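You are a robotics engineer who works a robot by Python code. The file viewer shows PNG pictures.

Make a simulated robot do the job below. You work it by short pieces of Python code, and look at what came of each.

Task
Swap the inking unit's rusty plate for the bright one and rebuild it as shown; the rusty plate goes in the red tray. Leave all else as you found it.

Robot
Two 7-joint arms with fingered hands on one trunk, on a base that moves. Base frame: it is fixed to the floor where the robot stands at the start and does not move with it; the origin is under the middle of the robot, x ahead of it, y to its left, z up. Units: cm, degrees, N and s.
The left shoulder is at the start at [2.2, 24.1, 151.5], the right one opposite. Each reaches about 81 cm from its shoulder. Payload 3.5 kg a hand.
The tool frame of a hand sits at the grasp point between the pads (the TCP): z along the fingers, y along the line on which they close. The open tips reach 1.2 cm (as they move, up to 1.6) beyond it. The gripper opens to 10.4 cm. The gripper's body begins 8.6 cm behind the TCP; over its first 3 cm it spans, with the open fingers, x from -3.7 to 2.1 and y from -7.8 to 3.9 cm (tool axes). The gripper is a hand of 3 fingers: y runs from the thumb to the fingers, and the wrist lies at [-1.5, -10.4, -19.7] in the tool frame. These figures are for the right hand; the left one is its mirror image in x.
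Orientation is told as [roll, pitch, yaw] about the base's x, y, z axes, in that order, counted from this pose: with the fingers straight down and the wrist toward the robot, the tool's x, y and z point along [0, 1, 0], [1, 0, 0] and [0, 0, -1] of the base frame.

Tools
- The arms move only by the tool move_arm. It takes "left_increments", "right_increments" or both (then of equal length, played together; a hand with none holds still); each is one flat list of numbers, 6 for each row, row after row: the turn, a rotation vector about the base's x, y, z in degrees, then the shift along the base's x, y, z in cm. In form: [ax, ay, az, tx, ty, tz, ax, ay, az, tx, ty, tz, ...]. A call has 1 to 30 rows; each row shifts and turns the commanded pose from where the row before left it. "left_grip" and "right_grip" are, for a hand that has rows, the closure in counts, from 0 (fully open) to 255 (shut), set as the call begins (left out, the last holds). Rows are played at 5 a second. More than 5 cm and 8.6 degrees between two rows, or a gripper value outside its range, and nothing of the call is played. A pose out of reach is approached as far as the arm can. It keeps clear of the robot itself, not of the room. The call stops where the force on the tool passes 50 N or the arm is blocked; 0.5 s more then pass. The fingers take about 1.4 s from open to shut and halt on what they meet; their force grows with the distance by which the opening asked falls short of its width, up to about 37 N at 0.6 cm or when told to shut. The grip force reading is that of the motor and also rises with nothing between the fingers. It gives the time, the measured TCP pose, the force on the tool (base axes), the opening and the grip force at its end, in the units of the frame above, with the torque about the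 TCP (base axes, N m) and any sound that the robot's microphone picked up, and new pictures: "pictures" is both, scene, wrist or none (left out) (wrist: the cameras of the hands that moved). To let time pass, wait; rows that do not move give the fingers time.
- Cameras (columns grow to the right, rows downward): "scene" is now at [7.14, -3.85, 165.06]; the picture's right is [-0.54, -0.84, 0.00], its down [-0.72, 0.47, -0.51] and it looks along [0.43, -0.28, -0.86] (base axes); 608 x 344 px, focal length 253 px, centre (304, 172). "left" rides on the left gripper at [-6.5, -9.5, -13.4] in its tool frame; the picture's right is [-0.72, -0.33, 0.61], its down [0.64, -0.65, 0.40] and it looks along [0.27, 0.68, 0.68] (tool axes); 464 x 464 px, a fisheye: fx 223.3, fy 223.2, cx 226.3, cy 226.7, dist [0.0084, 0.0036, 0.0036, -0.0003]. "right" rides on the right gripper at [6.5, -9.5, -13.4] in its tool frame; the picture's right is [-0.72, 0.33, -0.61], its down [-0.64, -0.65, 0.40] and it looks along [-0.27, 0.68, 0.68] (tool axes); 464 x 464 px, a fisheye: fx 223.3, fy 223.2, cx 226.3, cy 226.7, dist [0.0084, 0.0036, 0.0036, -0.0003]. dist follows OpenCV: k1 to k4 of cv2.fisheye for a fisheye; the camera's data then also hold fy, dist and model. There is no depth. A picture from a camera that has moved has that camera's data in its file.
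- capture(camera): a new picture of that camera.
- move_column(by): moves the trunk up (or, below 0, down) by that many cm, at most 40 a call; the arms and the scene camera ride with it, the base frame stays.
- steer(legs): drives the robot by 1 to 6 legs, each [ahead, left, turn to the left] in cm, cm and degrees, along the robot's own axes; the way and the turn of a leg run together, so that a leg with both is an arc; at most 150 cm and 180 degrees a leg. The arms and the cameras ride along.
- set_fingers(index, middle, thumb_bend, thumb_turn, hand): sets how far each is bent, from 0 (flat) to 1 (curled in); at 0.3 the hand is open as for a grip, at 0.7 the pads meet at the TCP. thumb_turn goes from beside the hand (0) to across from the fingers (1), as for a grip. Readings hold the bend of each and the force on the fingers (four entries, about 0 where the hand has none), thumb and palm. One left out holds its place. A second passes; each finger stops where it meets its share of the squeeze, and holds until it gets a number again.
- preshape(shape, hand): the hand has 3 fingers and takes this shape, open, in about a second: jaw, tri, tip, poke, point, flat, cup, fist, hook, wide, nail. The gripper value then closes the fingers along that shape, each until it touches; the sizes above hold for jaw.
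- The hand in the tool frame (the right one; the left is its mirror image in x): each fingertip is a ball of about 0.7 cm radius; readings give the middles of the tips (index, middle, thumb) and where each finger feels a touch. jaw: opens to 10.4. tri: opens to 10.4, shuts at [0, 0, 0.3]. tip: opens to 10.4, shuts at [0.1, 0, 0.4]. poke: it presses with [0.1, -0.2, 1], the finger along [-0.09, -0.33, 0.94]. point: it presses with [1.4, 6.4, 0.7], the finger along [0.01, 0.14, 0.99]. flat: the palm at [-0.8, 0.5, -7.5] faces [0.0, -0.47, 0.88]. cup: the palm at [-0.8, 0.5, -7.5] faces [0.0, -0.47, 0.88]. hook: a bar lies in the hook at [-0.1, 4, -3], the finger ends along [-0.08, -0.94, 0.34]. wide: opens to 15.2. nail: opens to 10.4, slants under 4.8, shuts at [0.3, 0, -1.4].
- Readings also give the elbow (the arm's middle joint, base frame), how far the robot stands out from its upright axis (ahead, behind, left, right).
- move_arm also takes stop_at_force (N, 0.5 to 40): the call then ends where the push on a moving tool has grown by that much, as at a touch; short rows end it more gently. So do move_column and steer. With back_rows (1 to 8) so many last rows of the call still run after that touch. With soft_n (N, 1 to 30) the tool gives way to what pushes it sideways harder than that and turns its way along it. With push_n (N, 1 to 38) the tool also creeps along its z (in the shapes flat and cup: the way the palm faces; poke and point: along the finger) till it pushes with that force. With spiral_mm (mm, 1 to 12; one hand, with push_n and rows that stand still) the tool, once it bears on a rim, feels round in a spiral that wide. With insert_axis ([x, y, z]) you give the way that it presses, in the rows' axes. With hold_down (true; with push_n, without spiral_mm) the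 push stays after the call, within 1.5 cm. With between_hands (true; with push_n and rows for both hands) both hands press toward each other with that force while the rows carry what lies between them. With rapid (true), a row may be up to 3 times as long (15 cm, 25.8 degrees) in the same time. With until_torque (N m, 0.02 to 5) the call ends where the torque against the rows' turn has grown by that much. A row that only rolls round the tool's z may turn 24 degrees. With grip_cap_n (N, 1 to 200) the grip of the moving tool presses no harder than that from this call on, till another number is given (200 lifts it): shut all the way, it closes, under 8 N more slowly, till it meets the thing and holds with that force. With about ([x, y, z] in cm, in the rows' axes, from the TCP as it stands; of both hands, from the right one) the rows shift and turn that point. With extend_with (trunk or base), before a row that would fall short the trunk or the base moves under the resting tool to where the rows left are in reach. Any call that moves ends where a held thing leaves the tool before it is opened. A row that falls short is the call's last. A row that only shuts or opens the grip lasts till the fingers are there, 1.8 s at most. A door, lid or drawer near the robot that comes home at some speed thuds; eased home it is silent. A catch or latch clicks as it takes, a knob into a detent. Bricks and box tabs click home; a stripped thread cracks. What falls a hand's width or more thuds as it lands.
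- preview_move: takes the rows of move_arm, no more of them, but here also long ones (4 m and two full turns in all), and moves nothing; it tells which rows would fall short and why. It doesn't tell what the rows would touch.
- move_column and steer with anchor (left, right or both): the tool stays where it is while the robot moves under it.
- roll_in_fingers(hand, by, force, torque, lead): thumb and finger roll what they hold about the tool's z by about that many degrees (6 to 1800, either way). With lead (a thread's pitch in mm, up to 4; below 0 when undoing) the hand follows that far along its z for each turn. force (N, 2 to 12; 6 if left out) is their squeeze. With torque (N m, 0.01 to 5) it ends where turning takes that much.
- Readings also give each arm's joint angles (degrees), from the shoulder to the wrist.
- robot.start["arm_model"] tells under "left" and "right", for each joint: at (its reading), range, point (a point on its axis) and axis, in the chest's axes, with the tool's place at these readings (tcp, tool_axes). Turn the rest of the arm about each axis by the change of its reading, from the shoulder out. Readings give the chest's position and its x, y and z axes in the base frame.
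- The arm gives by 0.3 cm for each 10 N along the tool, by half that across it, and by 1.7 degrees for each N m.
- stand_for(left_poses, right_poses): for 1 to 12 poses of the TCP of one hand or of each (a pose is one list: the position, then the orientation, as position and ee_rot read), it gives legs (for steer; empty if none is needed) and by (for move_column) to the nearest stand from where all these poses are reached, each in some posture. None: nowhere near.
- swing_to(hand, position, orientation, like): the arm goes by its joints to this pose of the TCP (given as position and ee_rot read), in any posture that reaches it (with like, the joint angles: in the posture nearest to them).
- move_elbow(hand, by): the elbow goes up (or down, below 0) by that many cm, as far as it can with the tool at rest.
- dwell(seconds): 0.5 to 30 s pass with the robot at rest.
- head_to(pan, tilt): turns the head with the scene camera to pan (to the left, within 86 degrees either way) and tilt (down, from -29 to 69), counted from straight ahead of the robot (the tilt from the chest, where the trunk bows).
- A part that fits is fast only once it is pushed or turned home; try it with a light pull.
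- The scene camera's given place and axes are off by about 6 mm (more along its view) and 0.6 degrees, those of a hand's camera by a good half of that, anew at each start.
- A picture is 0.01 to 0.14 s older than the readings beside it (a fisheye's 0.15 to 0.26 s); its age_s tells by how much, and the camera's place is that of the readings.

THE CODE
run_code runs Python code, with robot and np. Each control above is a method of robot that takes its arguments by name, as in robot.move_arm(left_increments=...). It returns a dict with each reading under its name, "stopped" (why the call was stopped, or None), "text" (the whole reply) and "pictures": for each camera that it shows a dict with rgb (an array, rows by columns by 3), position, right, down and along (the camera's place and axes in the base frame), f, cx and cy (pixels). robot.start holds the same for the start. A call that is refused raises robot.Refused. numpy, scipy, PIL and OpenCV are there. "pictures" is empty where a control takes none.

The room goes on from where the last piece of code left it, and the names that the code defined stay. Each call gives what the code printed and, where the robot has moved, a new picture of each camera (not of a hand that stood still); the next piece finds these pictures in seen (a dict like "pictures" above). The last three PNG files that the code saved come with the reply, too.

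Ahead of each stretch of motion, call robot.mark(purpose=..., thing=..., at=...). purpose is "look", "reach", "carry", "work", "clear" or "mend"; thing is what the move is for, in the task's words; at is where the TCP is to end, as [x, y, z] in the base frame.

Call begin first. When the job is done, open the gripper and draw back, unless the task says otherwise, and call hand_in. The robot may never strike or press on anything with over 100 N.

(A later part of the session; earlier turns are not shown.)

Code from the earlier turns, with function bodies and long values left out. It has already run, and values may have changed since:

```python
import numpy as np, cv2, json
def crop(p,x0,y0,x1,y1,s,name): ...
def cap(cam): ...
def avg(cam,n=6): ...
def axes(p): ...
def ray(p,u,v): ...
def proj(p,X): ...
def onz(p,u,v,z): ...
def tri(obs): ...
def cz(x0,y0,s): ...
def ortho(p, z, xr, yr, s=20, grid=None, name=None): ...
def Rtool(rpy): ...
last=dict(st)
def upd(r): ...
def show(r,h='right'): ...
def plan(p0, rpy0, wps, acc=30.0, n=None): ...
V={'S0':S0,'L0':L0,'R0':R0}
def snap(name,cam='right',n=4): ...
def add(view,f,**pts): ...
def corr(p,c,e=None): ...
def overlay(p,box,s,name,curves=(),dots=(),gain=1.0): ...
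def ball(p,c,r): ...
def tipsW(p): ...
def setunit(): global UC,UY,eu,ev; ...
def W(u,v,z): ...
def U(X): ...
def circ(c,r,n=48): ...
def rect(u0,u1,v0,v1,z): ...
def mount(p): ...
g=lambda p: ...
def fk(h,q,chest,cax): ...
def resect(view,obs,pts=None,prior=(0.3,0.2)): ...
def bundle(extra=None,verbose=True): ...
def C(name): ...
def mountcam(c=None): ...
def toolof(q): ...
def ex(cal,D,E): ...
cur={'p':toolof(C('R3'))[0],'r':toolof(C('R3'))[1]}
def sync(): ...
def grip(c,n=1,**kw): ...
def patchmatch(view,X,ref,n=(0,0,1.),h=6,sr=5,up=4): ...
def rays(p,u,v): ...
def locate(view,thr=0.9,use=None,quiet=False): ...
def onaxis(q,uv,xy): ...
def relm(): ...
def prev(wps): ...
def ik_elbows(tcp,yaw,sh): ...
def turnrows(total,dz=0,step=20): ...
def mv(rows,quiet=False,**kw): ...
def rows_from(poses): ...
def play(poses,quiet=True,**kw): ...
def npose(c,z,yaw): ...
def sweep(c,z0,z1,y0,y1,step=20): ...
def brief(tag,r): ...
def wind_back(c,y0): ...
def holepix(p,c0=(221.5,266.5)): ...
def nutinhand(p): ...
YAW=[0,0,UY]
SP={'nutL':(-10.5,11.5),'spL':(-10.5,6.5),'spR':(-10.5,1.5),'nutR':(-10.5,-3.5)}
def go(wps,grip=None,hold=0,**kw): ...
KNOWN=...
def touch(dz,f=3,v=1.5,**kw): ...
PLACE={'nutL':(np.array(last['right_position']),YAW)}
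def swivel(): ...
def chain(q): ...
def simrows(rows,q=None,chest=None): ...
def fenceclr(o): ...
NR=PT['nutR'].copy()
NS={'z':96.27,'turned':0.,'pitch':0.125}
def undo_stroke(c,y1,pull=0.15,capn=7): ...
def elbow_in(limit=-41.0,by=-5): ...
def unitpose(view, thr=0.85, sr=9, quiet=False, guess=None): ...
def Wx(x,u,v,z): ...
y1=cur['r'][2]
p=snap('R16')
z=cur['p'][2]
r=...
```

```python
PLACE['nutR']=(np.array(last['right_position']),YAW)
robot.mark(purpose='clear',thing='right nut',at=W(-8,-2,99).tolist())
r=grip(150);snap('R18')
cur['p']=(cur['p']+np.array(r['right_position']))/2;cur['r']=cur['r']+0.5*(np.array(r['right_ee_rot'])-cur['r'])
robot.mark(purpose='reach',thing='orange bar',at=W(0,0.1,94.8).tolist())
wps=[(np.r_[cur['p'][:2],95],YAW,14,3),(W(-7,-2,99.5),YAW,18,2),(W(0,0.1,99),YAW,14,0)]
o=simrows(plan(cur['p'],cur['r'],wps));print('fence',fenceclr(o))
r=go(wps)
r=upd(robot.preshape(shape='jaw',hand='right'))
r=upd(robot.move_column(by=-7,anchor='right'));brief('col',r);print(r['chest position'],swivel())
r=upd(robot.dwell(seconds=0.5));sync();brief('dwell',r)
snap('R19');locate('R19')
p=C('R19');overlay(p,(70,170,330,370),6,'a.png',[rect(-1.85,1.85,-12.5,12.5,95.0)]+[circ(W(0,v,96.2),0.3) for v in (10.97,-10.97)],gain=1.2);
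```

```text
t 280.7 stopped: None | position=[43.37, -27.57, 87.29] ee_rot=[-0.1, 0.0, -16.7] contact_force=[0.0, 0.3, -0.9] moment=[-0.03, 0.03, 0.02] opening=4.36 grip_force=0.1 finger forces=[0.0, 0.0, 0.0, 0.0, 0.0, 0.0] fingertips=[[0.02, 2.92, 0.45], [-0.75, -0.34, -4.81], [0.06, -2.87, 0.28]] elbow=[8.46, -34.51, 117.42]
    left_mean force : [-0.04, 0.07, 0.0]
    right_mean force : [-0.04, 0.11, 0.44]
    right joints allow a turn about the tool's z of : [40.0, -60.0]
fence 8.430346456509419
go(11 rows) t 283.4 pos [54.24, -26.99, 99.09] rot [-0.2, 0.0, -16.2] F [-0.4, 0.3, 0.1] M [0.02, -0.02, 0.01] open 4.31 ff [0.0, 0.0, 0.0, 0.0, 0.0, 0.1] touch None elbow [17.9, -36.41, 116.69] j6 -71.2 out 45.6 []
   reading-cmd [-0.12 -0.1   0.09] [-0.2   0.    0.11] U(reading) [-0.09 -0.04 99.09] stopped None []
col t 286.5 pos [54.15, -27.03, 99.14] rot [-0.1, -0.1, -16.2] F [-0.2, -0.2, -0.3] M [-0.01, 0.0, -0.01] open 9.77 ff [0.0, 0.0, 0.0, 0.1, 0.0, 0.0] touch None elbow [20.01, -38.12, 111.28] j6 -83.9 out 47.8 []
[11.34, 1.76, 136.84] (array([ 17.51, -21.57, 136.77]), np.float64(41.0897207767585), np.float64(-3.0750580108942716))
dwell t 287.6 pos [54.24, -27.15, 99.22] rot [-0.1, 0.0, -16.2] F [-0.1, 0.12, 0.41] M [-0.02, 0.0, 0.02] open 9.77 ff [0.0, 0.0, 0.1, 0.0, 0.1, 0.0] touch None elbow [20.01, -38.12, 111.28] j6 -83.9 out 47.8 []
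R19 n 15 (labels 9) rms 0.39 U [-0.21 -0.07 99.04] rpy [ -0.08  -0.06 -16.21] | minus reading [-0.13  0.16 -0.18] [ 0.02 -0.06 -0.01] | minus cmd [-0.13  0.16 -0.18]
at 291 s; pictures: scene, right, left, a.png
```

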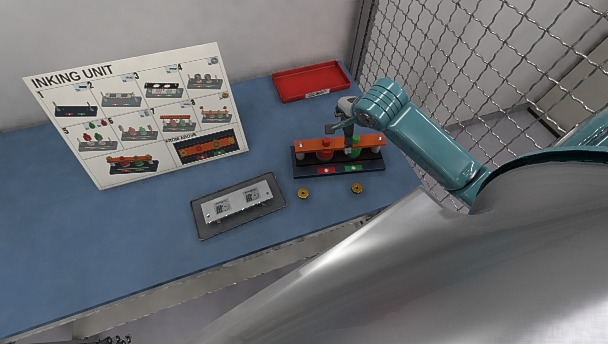

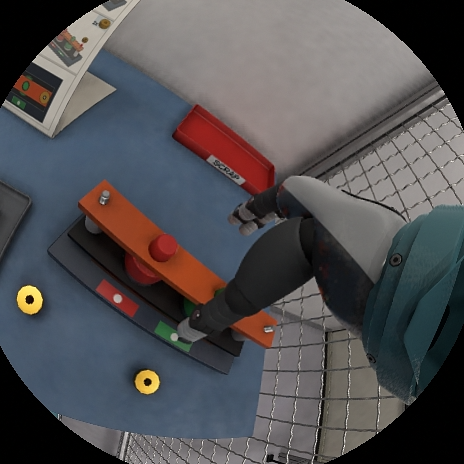

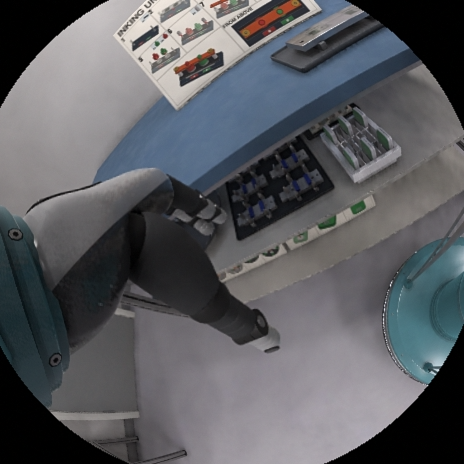

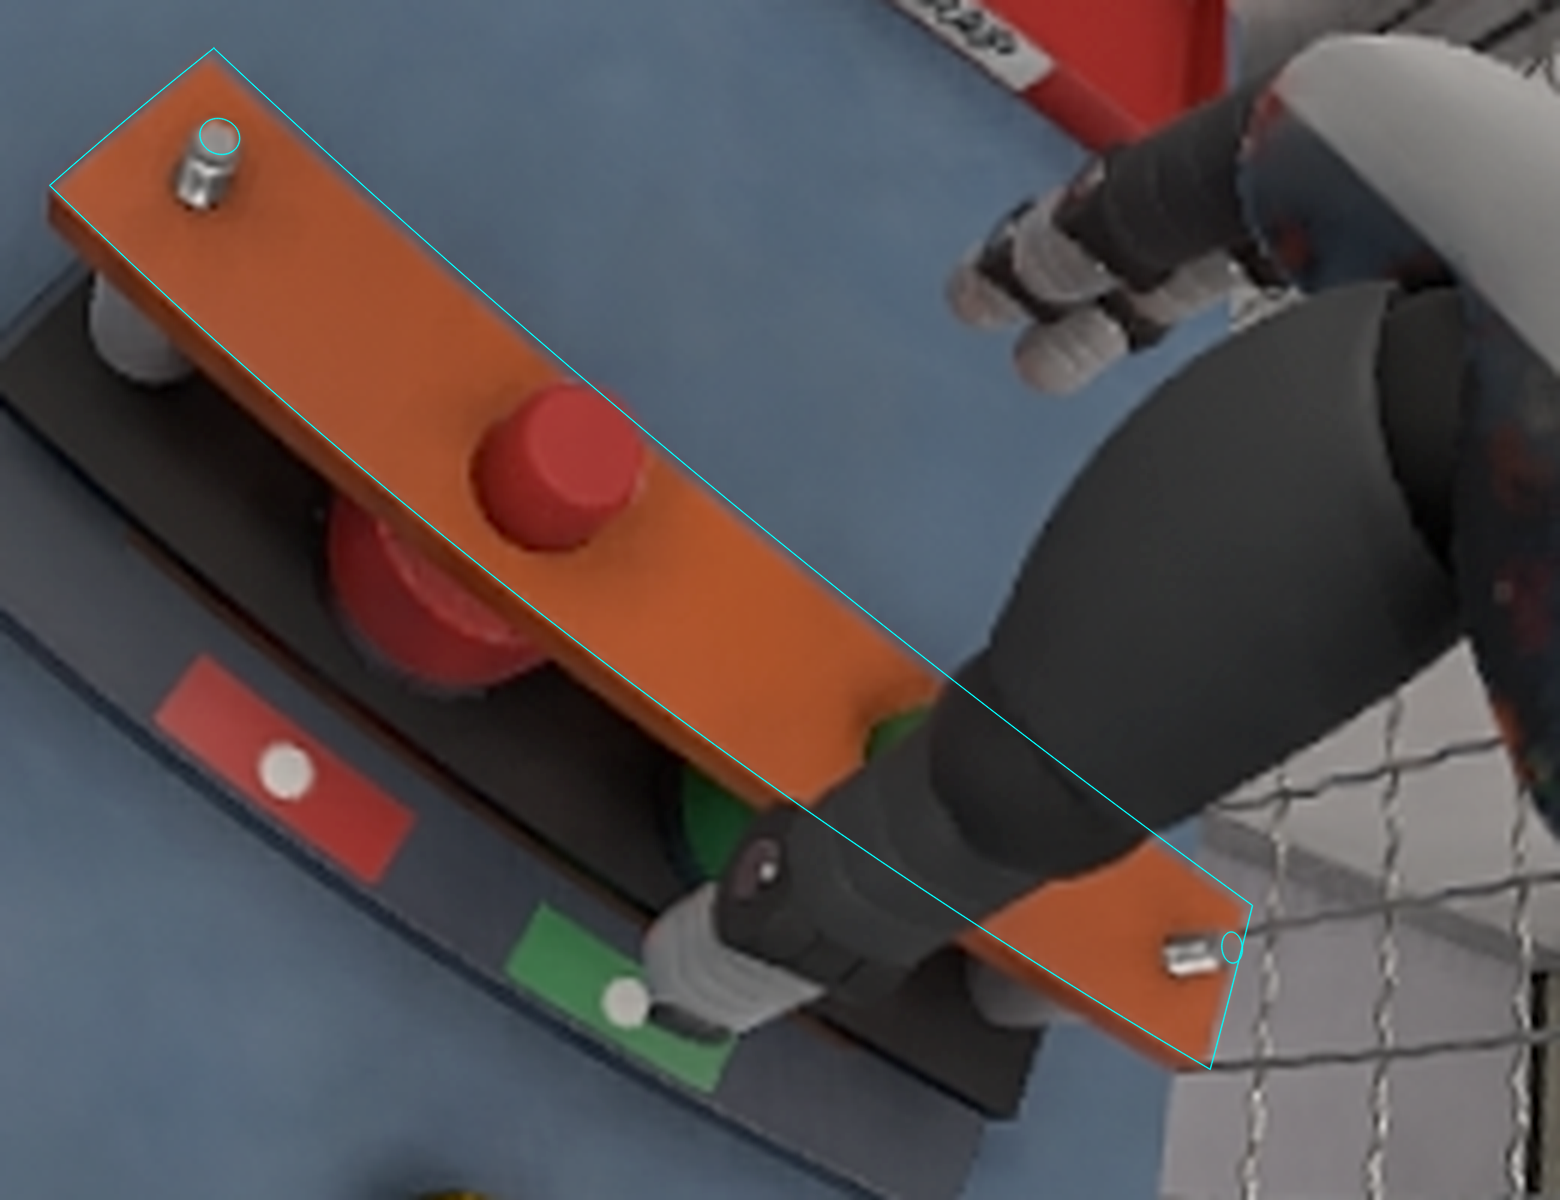

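```python
def fix(view,**kw):
    t,rp=locate(view,**kw);cur['p']=np.array(t);cur['r']=np.array(rp);return t,rp
fix('R19',quiet=True)
robot.mark(purpose='reach',thing='orange bar',at=W(0,0.1,94.75).tolist())
r=go([(W(0.05,0.1,97),YAW,8,1),(W(0.05,0.1,94.75),YAW,4,0)],grip=118)
r=grip(255,grip_cap_n=14)
snap('R20');locate('R20')
p=C('R20');overlay(p,(60,150,340,380),5,'a.png',[rect(-1.8,1.8,-12.5,12.5,94.9)]+[circ(W(0,v,96.15),0.3) for v in (10.97,-10.97)],gain=1.2);
```

```text
go(5 rows) t 293.9 pos [54.45, -26.91, 94.59] rot [-0.1, 0.0, -16.2] F [0.8, 0.9, 0.6] M [0.0, 0.0, -0.01] open 5.46 ff [0.1, 0.0, 0.0, 0.0, 0.0, 0.0] touch None elbow [18.77, -37.23, 110.96] j6 -75.9 out 46.5 []
   reading-cmd [ 0.04 -0.01 -0.16] [-0.1   0.    0.11] U(reading) [ 0.09  0.1  94.59] stopped None []
t 295.5 stopped: None | position=[54.46, -26.94, 94.6] ee_rot=[-0.2, 0.0, -16.2] contact_force=[0.4, -0.1, 0.0] moment=[0.03, -0.01, -0.02] opening=3.1 grip_force=13.8 finger forces=[8.6, 3.2, 0.0, 0.1, 11.9, 0.0] fingertips=[[0.61, 2.21, 0.4], [-1.09, 2.08, 0.32], [0.01, -2.49, 0.26]] elbow=[19.09, -36.72, 110.66]
    left_mean force : [0.04, 0.09, -0.05]
    right_mean force : [0.16, 0.14, 0.1]
    right_touch : [[0.6, 1.65, 0.37], [-1.21, 1.64, 0.32], [-0.01, -2.04, 0.34]]
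    right joints allow a turn about the tool's z of : [200.0, -230.0]
R20 n 14 (labels 10) rms 0.5 U [ 0.12  0.13 94.74] rpy [ -0.04   0.02 -16.16] | minus reading [0.02 0.05 0.14] [0.16 0.02 0.04] | minus cmd [ 0.07  0.01 -0.01]
at 295 s; pictures: scene, right, a.png
```

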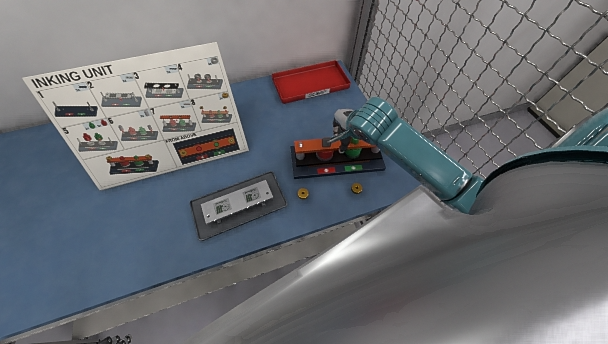

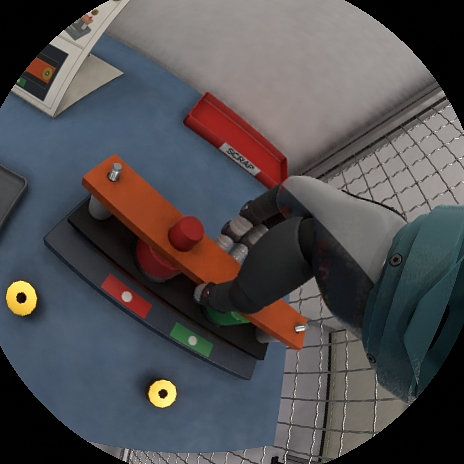

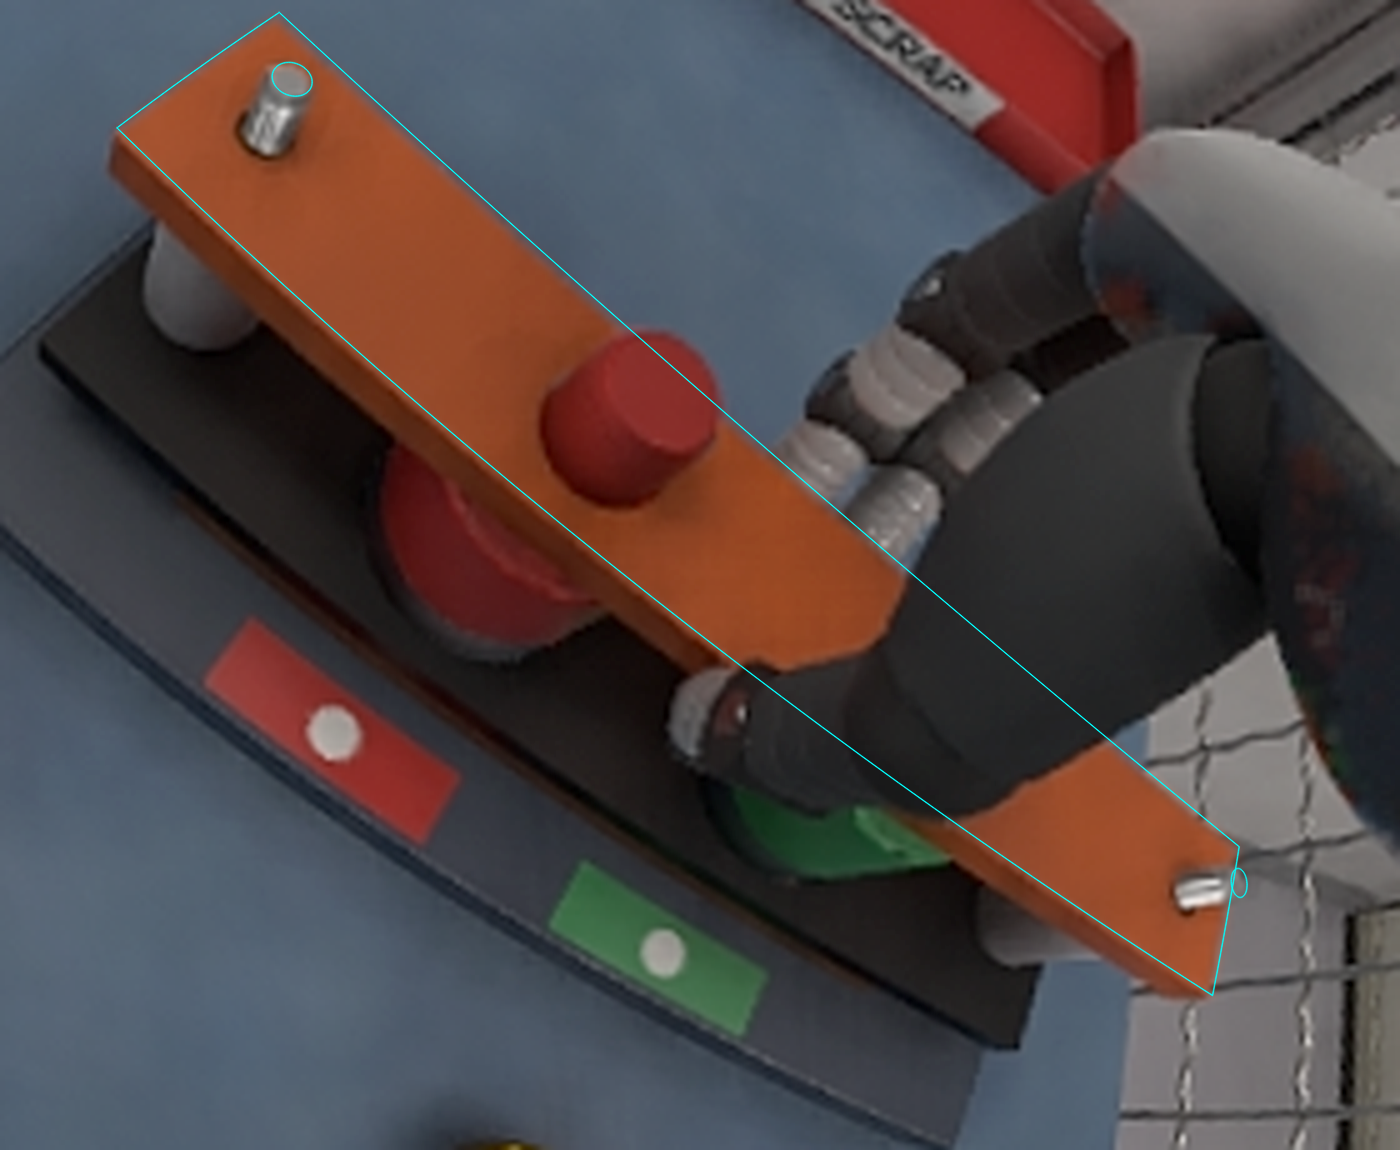

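```python
robot.mark(purpose='carry',thing='orange bar',at=W(0,0.1,98).tolist())
r=go([(cur['p']+[0,0,3.0],None,2.5,0)],hold=2,stop_at_force=12)
snap('R21');locate('R21')
p=C('R21');overlay(p,(60,150,340,380),5,'a.png',[circ(W(0,v,96.15),0.3) for v in (10.97,-10.97)],gain=1.2);
```

```text
go(9 rows) t 297.4 pos [54.53, -26.83, 97.6] rot [-0.1, 0.0, -16.2] F [0.02, -0.08, -1.96] M [0.02, -0.02, 0.02] open 3.03 ff [9.2, 4.2, 0.0, 0.0, 13.5, 0.0] touch [[0.65, 1.67, 0.43], [-1.07, 1.68, 0.41], [-0.01, -1.96, 0.27]] elbow [19.82, -37.46, 110.95] j6 -81.5 out 47.2 []
   reading-cmd [ 0.12  0.07 -0.15] [-0.1   0.    0.11] U(reading) [ 0.14  0.2  97.6 ] stopped None []
R21 n 15 (labels 10) rms 0.38 U [ 0.07  0.1  97.67] rpy [ -0.     0.04 -16.21] | minus reading [-0.1  -0.07  0.07] [ 0.1   0.04 -0.01] | minus cmd [ 0.02 -0.   -0.08]
at 297 s; pictures: scene, right, a.png
```

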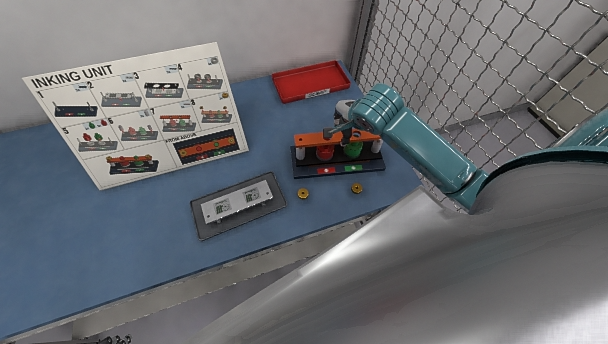

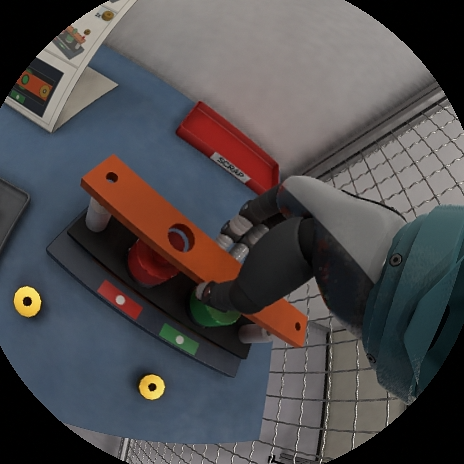

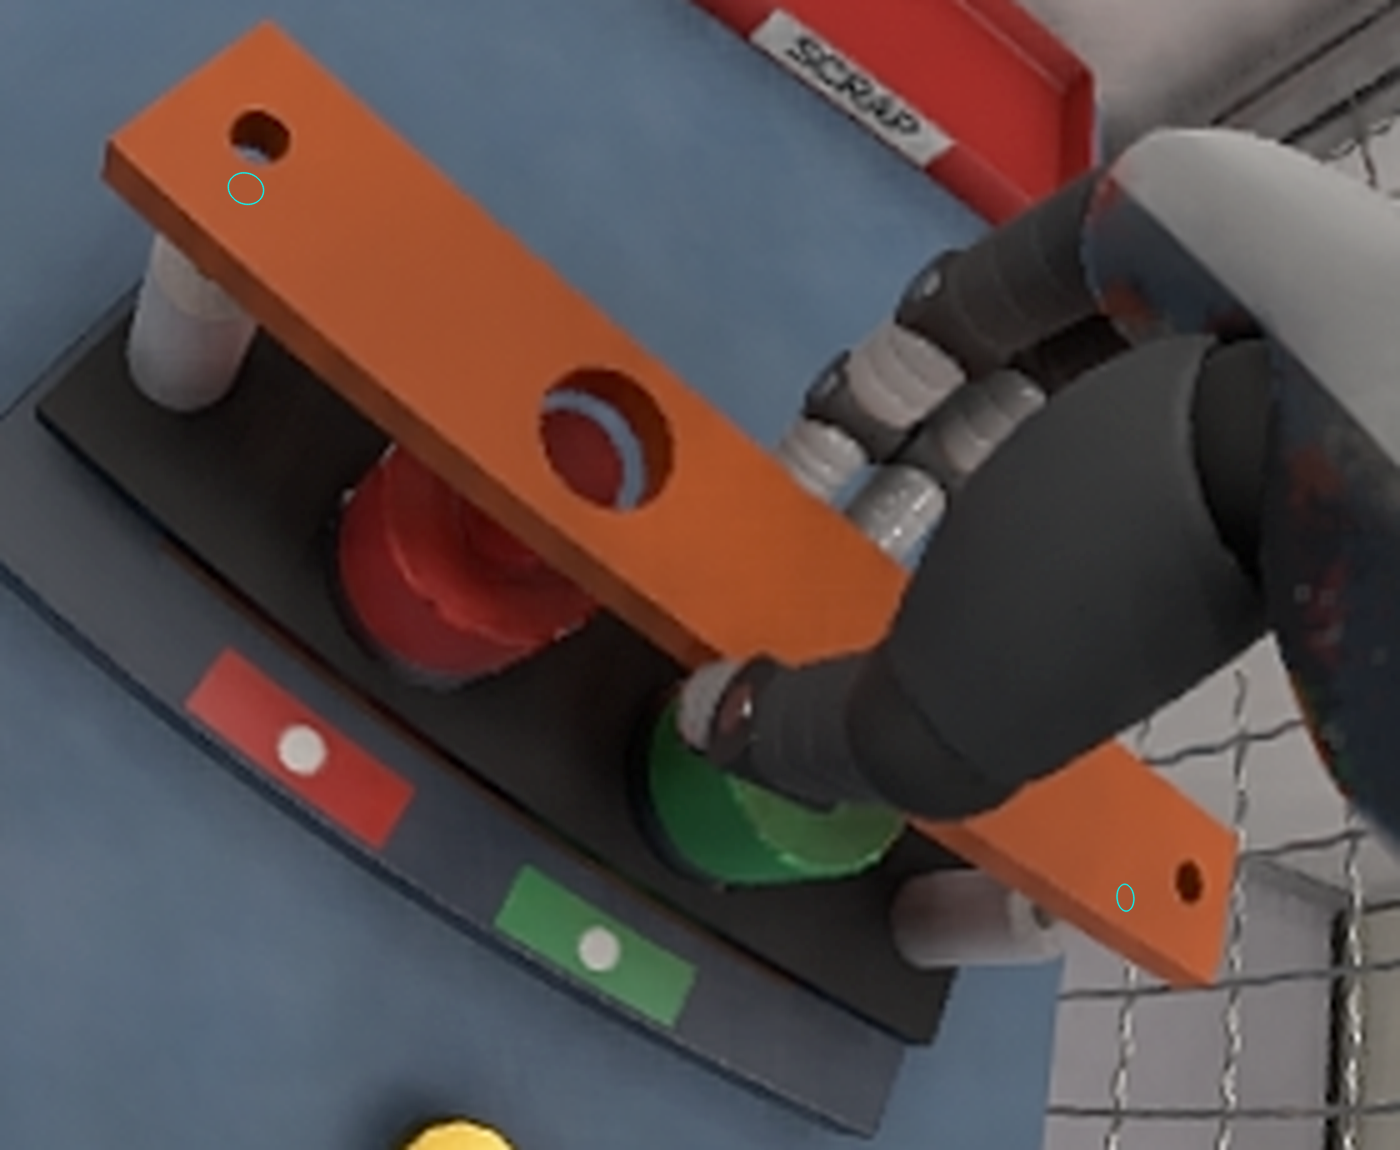

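```python
SP.update(bar=(17.5,1.6),grn=(10.5,-9.5),ringG=(10.5,-3),ringR=(10.5,6),red=(10.5,12.5))
robot.mark(purpose='carry',thing='orange bar',at=W(*SP['bar'],87.3).tolist())
wps=[(cur['p']+[0,0,2.0],YAW,8,1),(W(*SP['bar'],98),YAW,18,4),(W(*SP['bar'],88.1),YAW,15,0)]
rows=plan(cur['p'],cur['r'],wps);print('fence',fenceclr(simrows(rows)),robot.preview_move(right_increments=np.vstack([rows,[0,0,0,0,0,-1.2]]).ravel().tolist())['text'].split('\n')[0])
r=go(wps)
if not r['stopped']: r=touch(-1.5,3.5)
snap('R22');crop(V['R22'],60,150,340,380,5,'a.png')
```

```text
fence 9.056921669470341 every row is in reach
go(12 rows) t 300.3 pos [71.68, -30.33, 88.04] rot [0.3, 0.1, -16.2] F [0.1, -0.9, -1.6] M [-0.02, -0.05, 0.01] open 3.03 ff [9.6, 3.7, 0.1, 0.1, 13.4, 0.0] touch [[0.7, 1.57, 0.39], [-1.1, 1.62, 0.45], [0.11, -1.94, 0.3]] elbow [34.24, -30.98, 113.31] j6 -50.9 out 46.6 []
   reading-cmd [ 0.1   0.03 -0.06] [0.3  0.1  0.11] U(reading) [17.59  1.66 88.04] stopped None []
touch t 301.9 pos [71.86, -30.4, 87.14] rot [0.3, 0.2, -16.2] F [0.8, 0.0, -2.8] M [-0.05, 0.0, -0.02] open 2.9 ff [9.4, 3.9, 0.1, 0.0, 13.8, 0.0] touch [[0.78, 1.63, 0.45], [-1.13, 1.61, 0.41], [0.14, -2.01, 0.4]] elbow [34.04, -30.72, 112.79] j6 -49.2 out 46.6 []
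   stopped stopped in row 5 (right hand): the force on the tool changed by as much as was asked; the commanded pose now lies on the row's line, as far along as the tool got [('stopped in row 5 (right hand)', "the force on the tool changed by as much as was asked; the commanded pose now lies on the row's line, as far along as the tool got")]
at 302 s; pictures: scene, right, a.png
```

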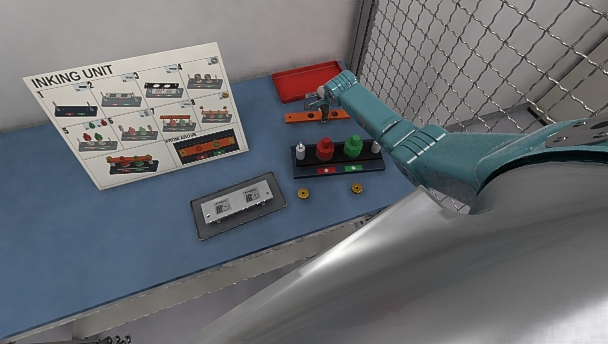

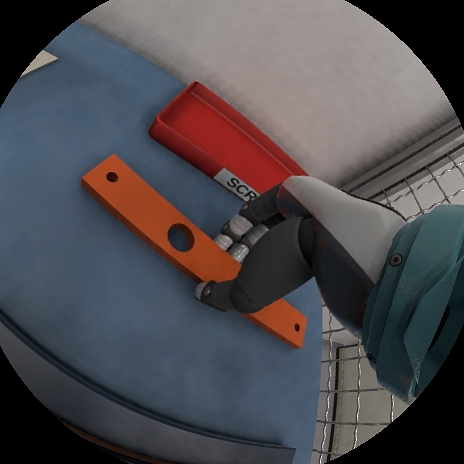

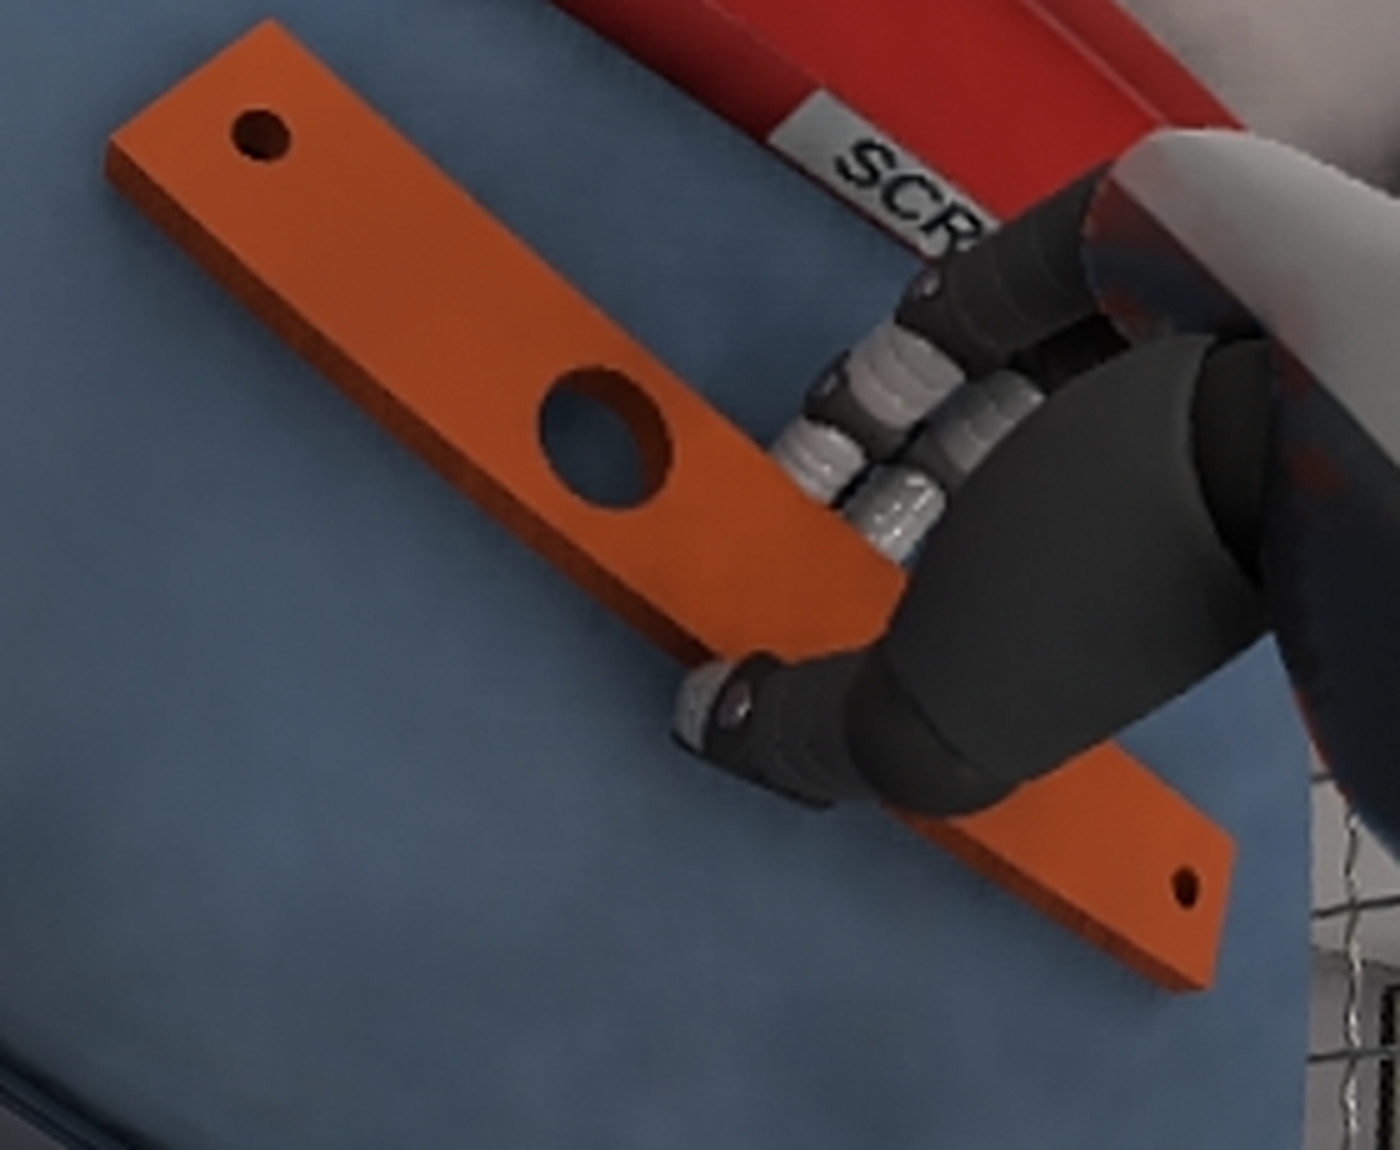

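```python
PLACE['bar']=(np.array(last['right_position']),YAW)
robot.mark(purpose='clear',thing='orange bar',at=W(17,2,92).tolist())
r=grip(122);snap('R23')
robot.mark(purpose='reach',thing='left spacer',at=W(0.05,11.2,93.0).tolist())
wps=[(np.r_[cur['p'][:2],99.5],YAW,16,3),(W(0.05,11.2,99.5),YAW,20,2.5),(W(0.05,11.2,96.5),YAW,10,0),(W(0.05,11.2,93.0),YAW,6,0)]
print('fence',fenceclr(simrows(plan(cur['p'],cur['r'],wps))))
r=go(wps,hold=2)
snap('R24');fix('R24')
p=C('R24');overlay(p,(110,190,370,420),5,'a.png',[circ(W(0,10.97,96.15),0.33),circ(W(0,10.97,93.9),1.3),circ(W(0,10.97,90),1.3)],gain=1.3);
```

```text
t 303.3 stopped: None | position=[71.87, -30.4, 87.13] ee_rot=[0.3, 0.1, -16.2] contact_force=[-0.5, -0.1, 1.1] moment=[0.01, 0.02, 0.04] opening=5.42 grip_force=0.1 finger forces=[0.0, 0.0, 0.1, 0.1, 0.0, 0.0] fingertips=[[0.62, 3.35, 0.35], [-1.13, 3.35, 0.48], [0.01, -3.61, 0.35]] elbow=[34.04, -30.72, 112.79]
    left_mean force : [-0.18, 0.0, 0.12]
    right_mean force : [-0.13, 0.02, -0.33]
    right joints allow a turn about the tool's z of : [50.0, -50.0]
fence 14.018054732396884
go(19 rows) t 307.1 pos [57.62, -16.14, 92.96] rot [0.3, 0.1, -16.2] F [0.01, 0.29, -0.06] M [-0.03, 0.0, 0.03] open 5.43 ff [0.1, 0.0, 0.0, 0.1, 0.0, 0.0] touch None elbow [23.89, -29.71, 108.15] j6 -80.2 out 39.8 []
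   reading-cmd [ 0.09  0.11 -0.04] [0.3  0.1  0.11] U(reading) [ 0.11 11.33 92.96] stopped None []
R24 n 18 (labels 10) rms 0.36 U [ 0.1  11.22 92.89] rpy [  0.41   0.13 -16.15] | minus reading [-0.03 -0.1  -0.07] [0.11 0.03 0.05] | minus cmd [ 0.06  0.01 -0.11]
at 307 s; pictures: scene, right, a.png
```

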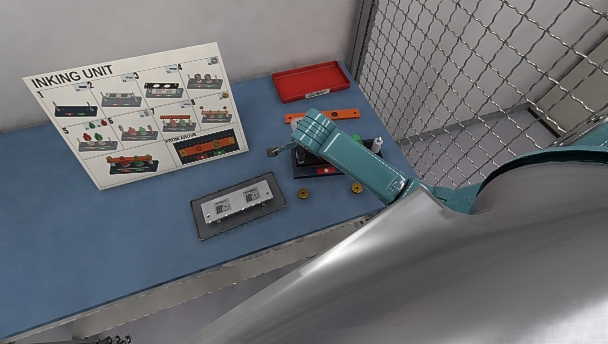

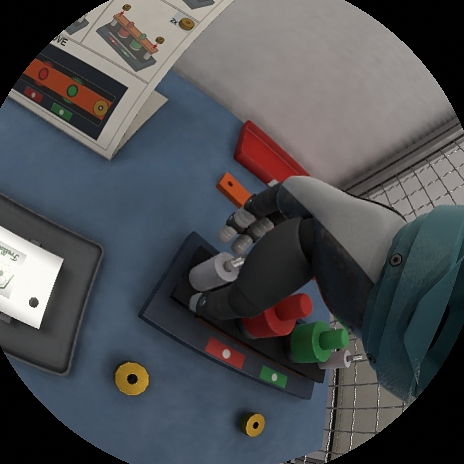

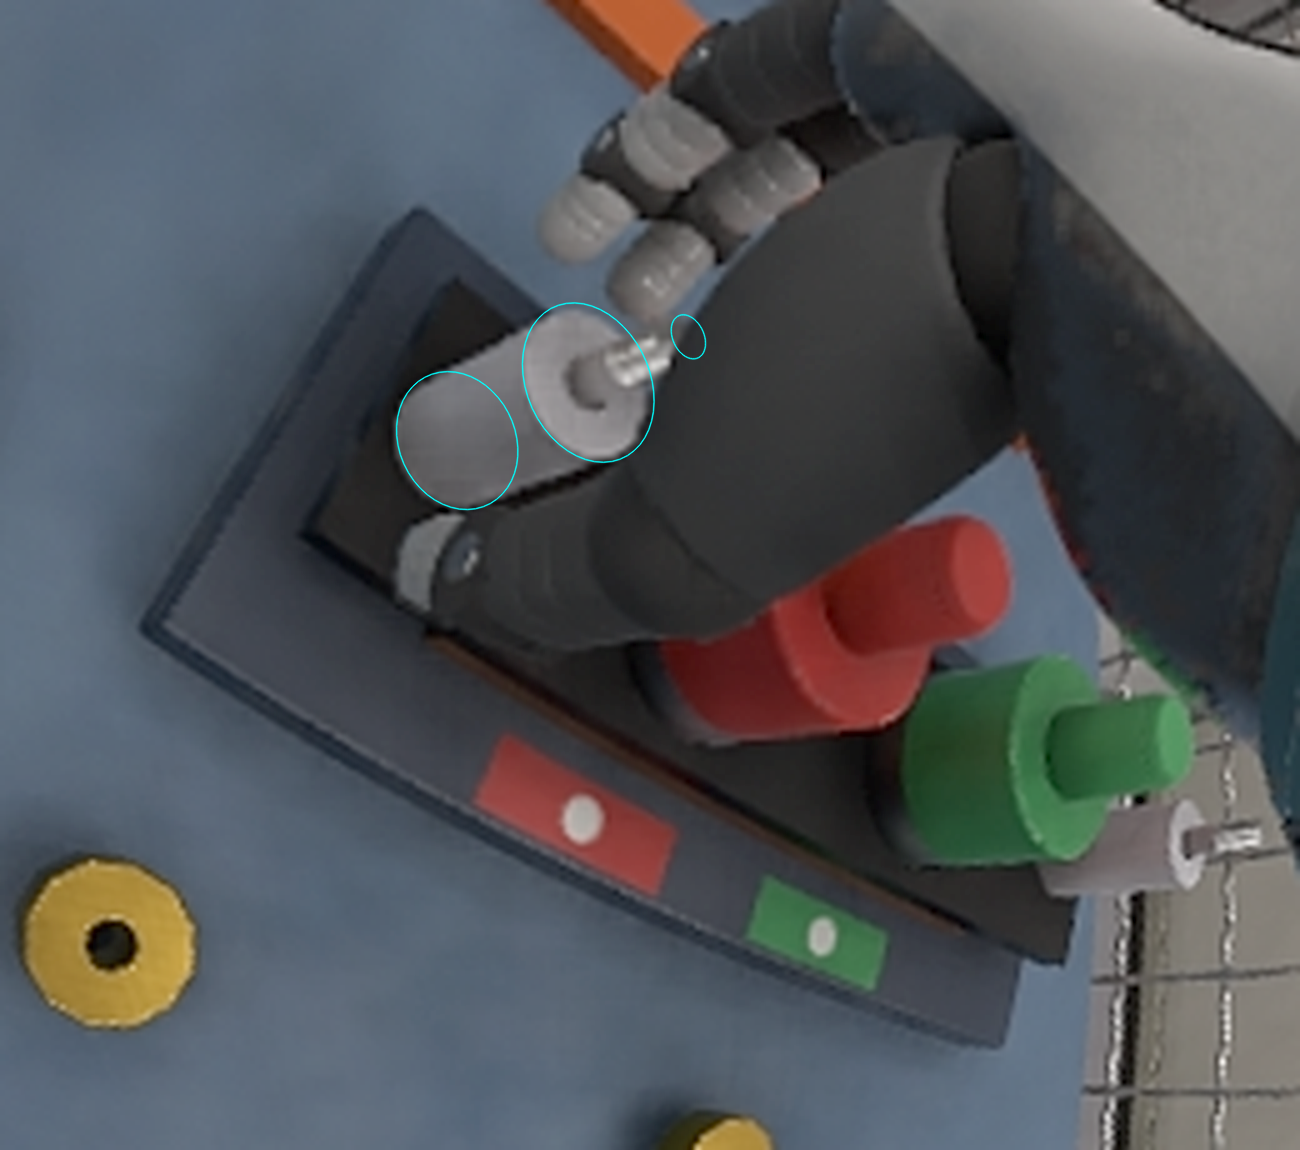

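```python
GR={}
def pick(name,capn=8):
    r=mv(np.zeros((1,6)),right_grip=255,grip_cap_n=capn,quiet=True);brief('grip '+name,r);print('   tips',r['right_fingertips'])
    p=snap('G_'+name if False else 'Rg_'+name);GR[name]=dict(cur=cur['p'].copy(),r=r)
    return r
def checked(wps):
    rows=plan(cur['p'],cur['r'],wps);f=fenceclr(simrows(rows));t=robot.preview_move(right_increments=rows[:30].ravel().tolist())['text'].split('\n')[0]
    print('fence clearance %.1f'%f,t);assert f>2.5 and t.startswith('every');return wps
robot.mark(purpose='reach',thing='left spacer',at=cur['p'].tolist())
r=pick('spL');locate('Rg_spL')
assert 1.6<r['right_opening']<3.0
robot.mark(purpose='carry',thing='left spacer',at=W(-10.5,6.7,89.2).tolist())
r=go(checked([(cur['p']+[0,0,6.6],None,6,0),(cur['p']+[0,0,8.6],YAW,8,1.5),(W(-10.5,6.7,100),YAW,16,3),(W(-10.5,6.7,90.0),YAW,15,0)]))
if not r['stopped']: r=touch(-1.5,2.5)
snap('R25');crop(V['R25'],110,160,330,360,5,'a.png')
```

```text
grip spL t 309.1 pos [57.59, -16.13, 92.98] rot [0.3, 0.1, -16.2] F [-0.07, 0.01, 0.16] M [-0.01, -0.04, -0.04] open 1.33 ff [5.0, 1.6, 0.1, 0.0, 7.0, 0.1] touch [[0.38, 0.76, 0.53], [-0.86, 0.86, 0.42], [-0.24, -1.18, 0.28]] elbow [23.89, -29.71, 108.15] j6 -80.2 out 39.8 []
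   tips [[0.6, 1.3, 0.49], [-1.13, 1.41, 0.43], [-0.01, -1.74, 0.33]]
Rg_spL n 18 (labels 10) rms 0.42 U [ 0.13 11.23 92.88] rpy [  0.43   0.12 -16.18] | minus reading [ 0.02 -0.11 -0.1 ] [0.13 0.02 0.02] | minus cmd [ 0.02 -0.   -0.01]
Traceback (most recent call last):
  File "code46", line 12, in <module>
    assert 1.6<r['right_opening']<3.0
           ^^^^^^^^^^^^^^^^^^^^^^^^^^
AssertionError
at 309 s; pictures: scene, right
```

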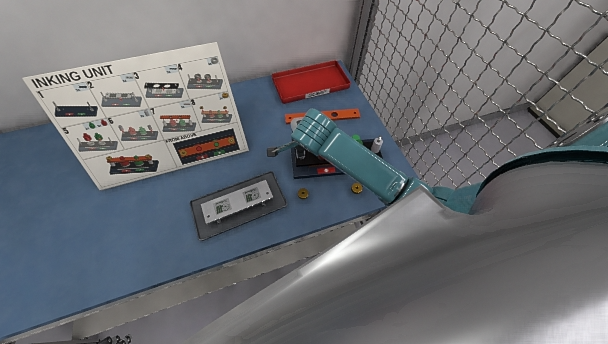

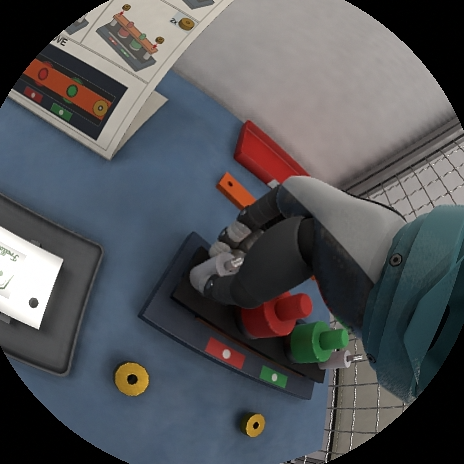

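```python
crop(V['Rg_spL'],160,210,280,330,6,'b.png')
robot.mark(purpose='carry',thing='left spacer',at=W(-10.5,6.7,89.2).tolist())
r=go(checked([(cur['p']+[0,0,6.6],None,6,0),(cur['p']+[0,0,8.6],YAW,8,1.5),(W(-10.5,6.7,100),YAW,16,3),(W(-10.5,6.7,90.0),YAW,15,0)]))
if not r['stopped']: r=touch(-1.5,2.5)
snap('R25');crop(V['R25'],110,160,330,360,5,'a.png')
```

```text
fence clearance 12.7 every row is in reach
go(16 rows) t 312.8 pos [46.28, -17.51, 90.14] rot [-0.1, 0.0, -16.6] F [0.0, -0.1, -0.8] M [-0.01, 0.0, -0.01] open 1.3 ff [5.7, 3.5, 0.0, 0.0, 8.1, 0.1] touch [[0.41, 0.81, 0.53], [-0.96, 0.91, 0.28], [-0.18, -1.18, 0.28]] elbow [14.0, -33.51, 108.88] j6 -77.8 out 42.3 []
   reading-cmd [0.14 0.09 0.14] [-0.1   0.   -0.29] U(reading) [-10.39   6.83  90.14] stopped None []
touch t 314.4 pos [46.34, -17.35, 89.15] rot [-0.1, 0.0, -16.6] F [-0.4, 0.3, 0.8] M [0.0, -0.02, -0.02] open 1.31 ff [5.9, 4.0, 0.1, 0.1, 8.8, 0.0] touch [[0.4, 0.78, 0.35], [-0.88, 0.96, 0.48], [-0.16, -1.23, 0.35]] elbow [14.09, -33.31, 108.85] j6 -75.7 out 42.1 []
   stopped stopped in row 5 (right hand): the force on the tool changed by as much as was asked; the commanded pose now lies on the row's line, as far along as the tool got [('stopped in row 5 (right hand)', "the force on the tool changed by as much as was asked; the commanded pose now lies on the row's line, as far along as the tool got")]
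at 314 s; pictures: scene, right, b.png, a.png
```

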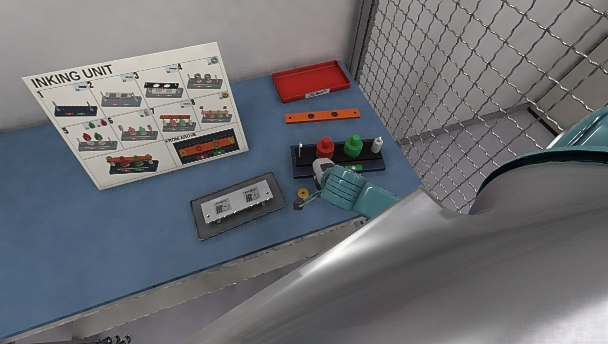

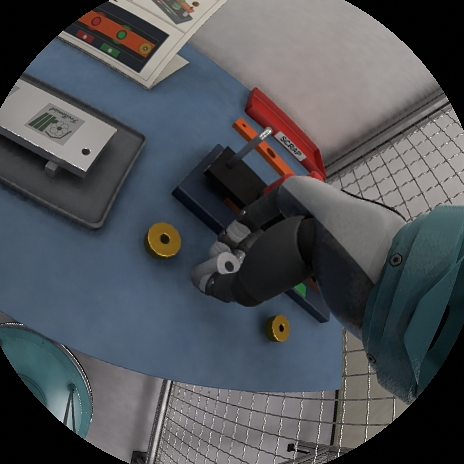

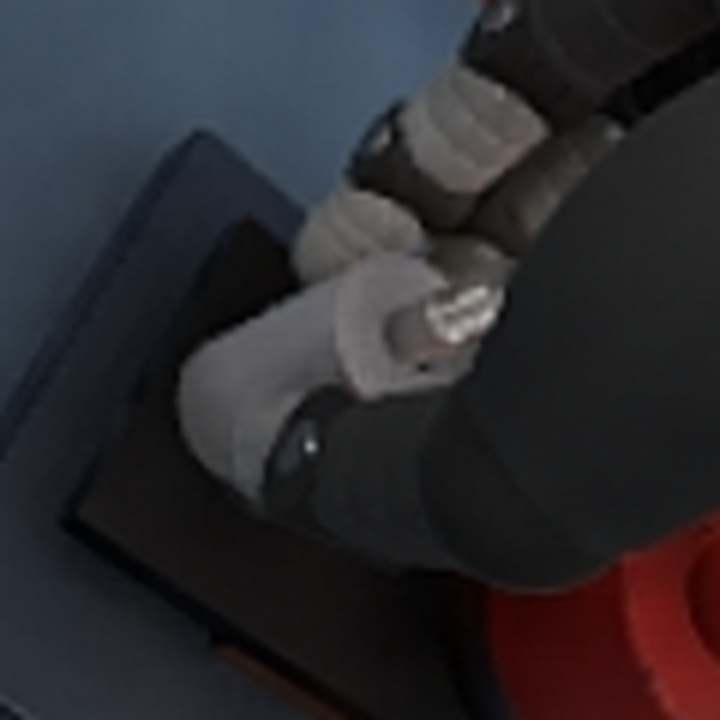

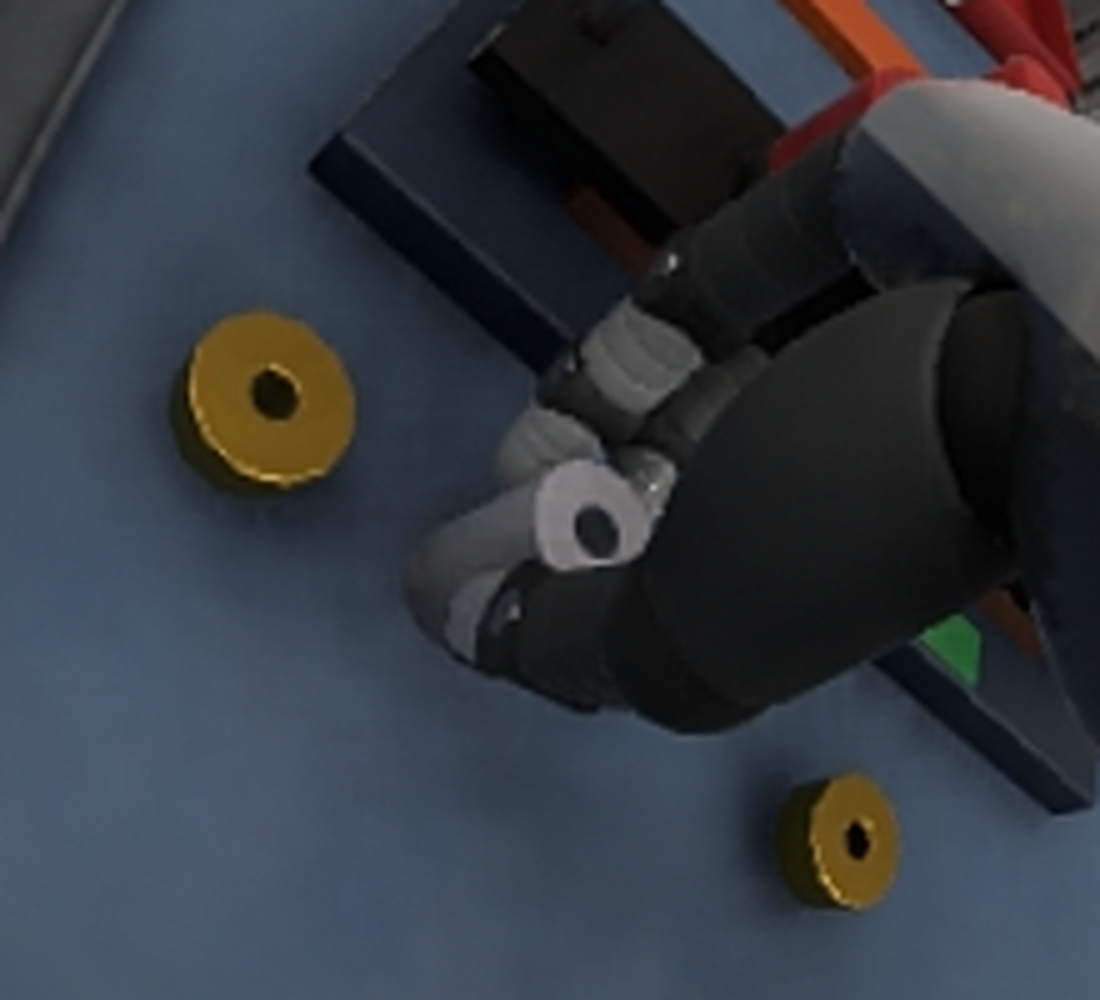

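```python
def release(name,c):
    PLACE[name]=(np.array(last['right_position']),cur['p'].copy(),cur['r'].copy())
    r=mv(np.zeros((1,6)),right_grip=c,quiet=True);print('released',name,r['right_opening'],r.get('right_mean force'),[(k,r[k]) for k in r if k not in KNOWN]);snap('Rp_'+name)
def gpose(u,v,z,yaw,off=(-0.25,-0.08)): return W(u,v,z)-Rtool([0,0,yaw])@np.array([off[0],off[1],0])
robot.mark(purpose='clear',thing='left spacer',at=W(-10.5,6.7,95).tolist())
release('spL',140)
def toR(yaw): return [(np.r_[cur['p'][:2],100],YAW,16,3),(gpose(0,-10.97,100,yaw),[0,0,yaw],20,2.5),(gpose(0,-10.97,96.5,yaw),None,10,0),(gpose(0,-10.97,92.9,yaw),None,6,0)]
for y in (UY,-30,-45,-60):
    o=simrows(plan(cur['p'],cur['r'],toR(y)));print(y,fenceclr(o),o[:,11].min())
YR=-45
robot.mark(purpose='reach',thing='right spacer',at=gpose(0,-10.97,92.9,YR).tolist())
r=go(checked(toR(YR)),hold=2)
snap('R26');fix('R26')
p=C('R26');overlay(p,(40,120,330,380),5,'a.png',[circ(W(0,-10.97,96.15),0.33),circ(W(0,-10.97,93.9),1.25),circ(W(0,-10.97,89.95),1.25)],gain=1.3);
```

```text
released spL 4.56 [-0.03, -0.03, 0.26] []
-16.312020696656248 2.8763975450277073 -95.53055582498166
-30 5.62342170456845 -95.56572094960298
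-45 8.734192252250295 -97.12995625554883
-60 11.705929252386916 -104.16844799219885
fence clearance 8.7 every row is in reach
go(19 rows) t 319.8 pos [51.47, -37.32, 92.7] rot [-0.3, -0.2, -45.3] F [0.16, 0.0, -0.13] M [0.01, -0.05, 0.02] open 4.57 ff [0.0, 0.0, 0.0, 0.0, 0.0, 0.1] touch None elbow [15.8, -36.36, 109.94] j6 -80.5 out 52.0 []
   reading-cmd [-0.02  0.07 -0.2 ] [-0.3 -0.2 -0.3] U(reading) [  0.15 -10.73  92.7 ] stopped None []
R26 too few landmarks ['gBL', 'gBR']
at 320 s; pictures: scene, right, a.png
```

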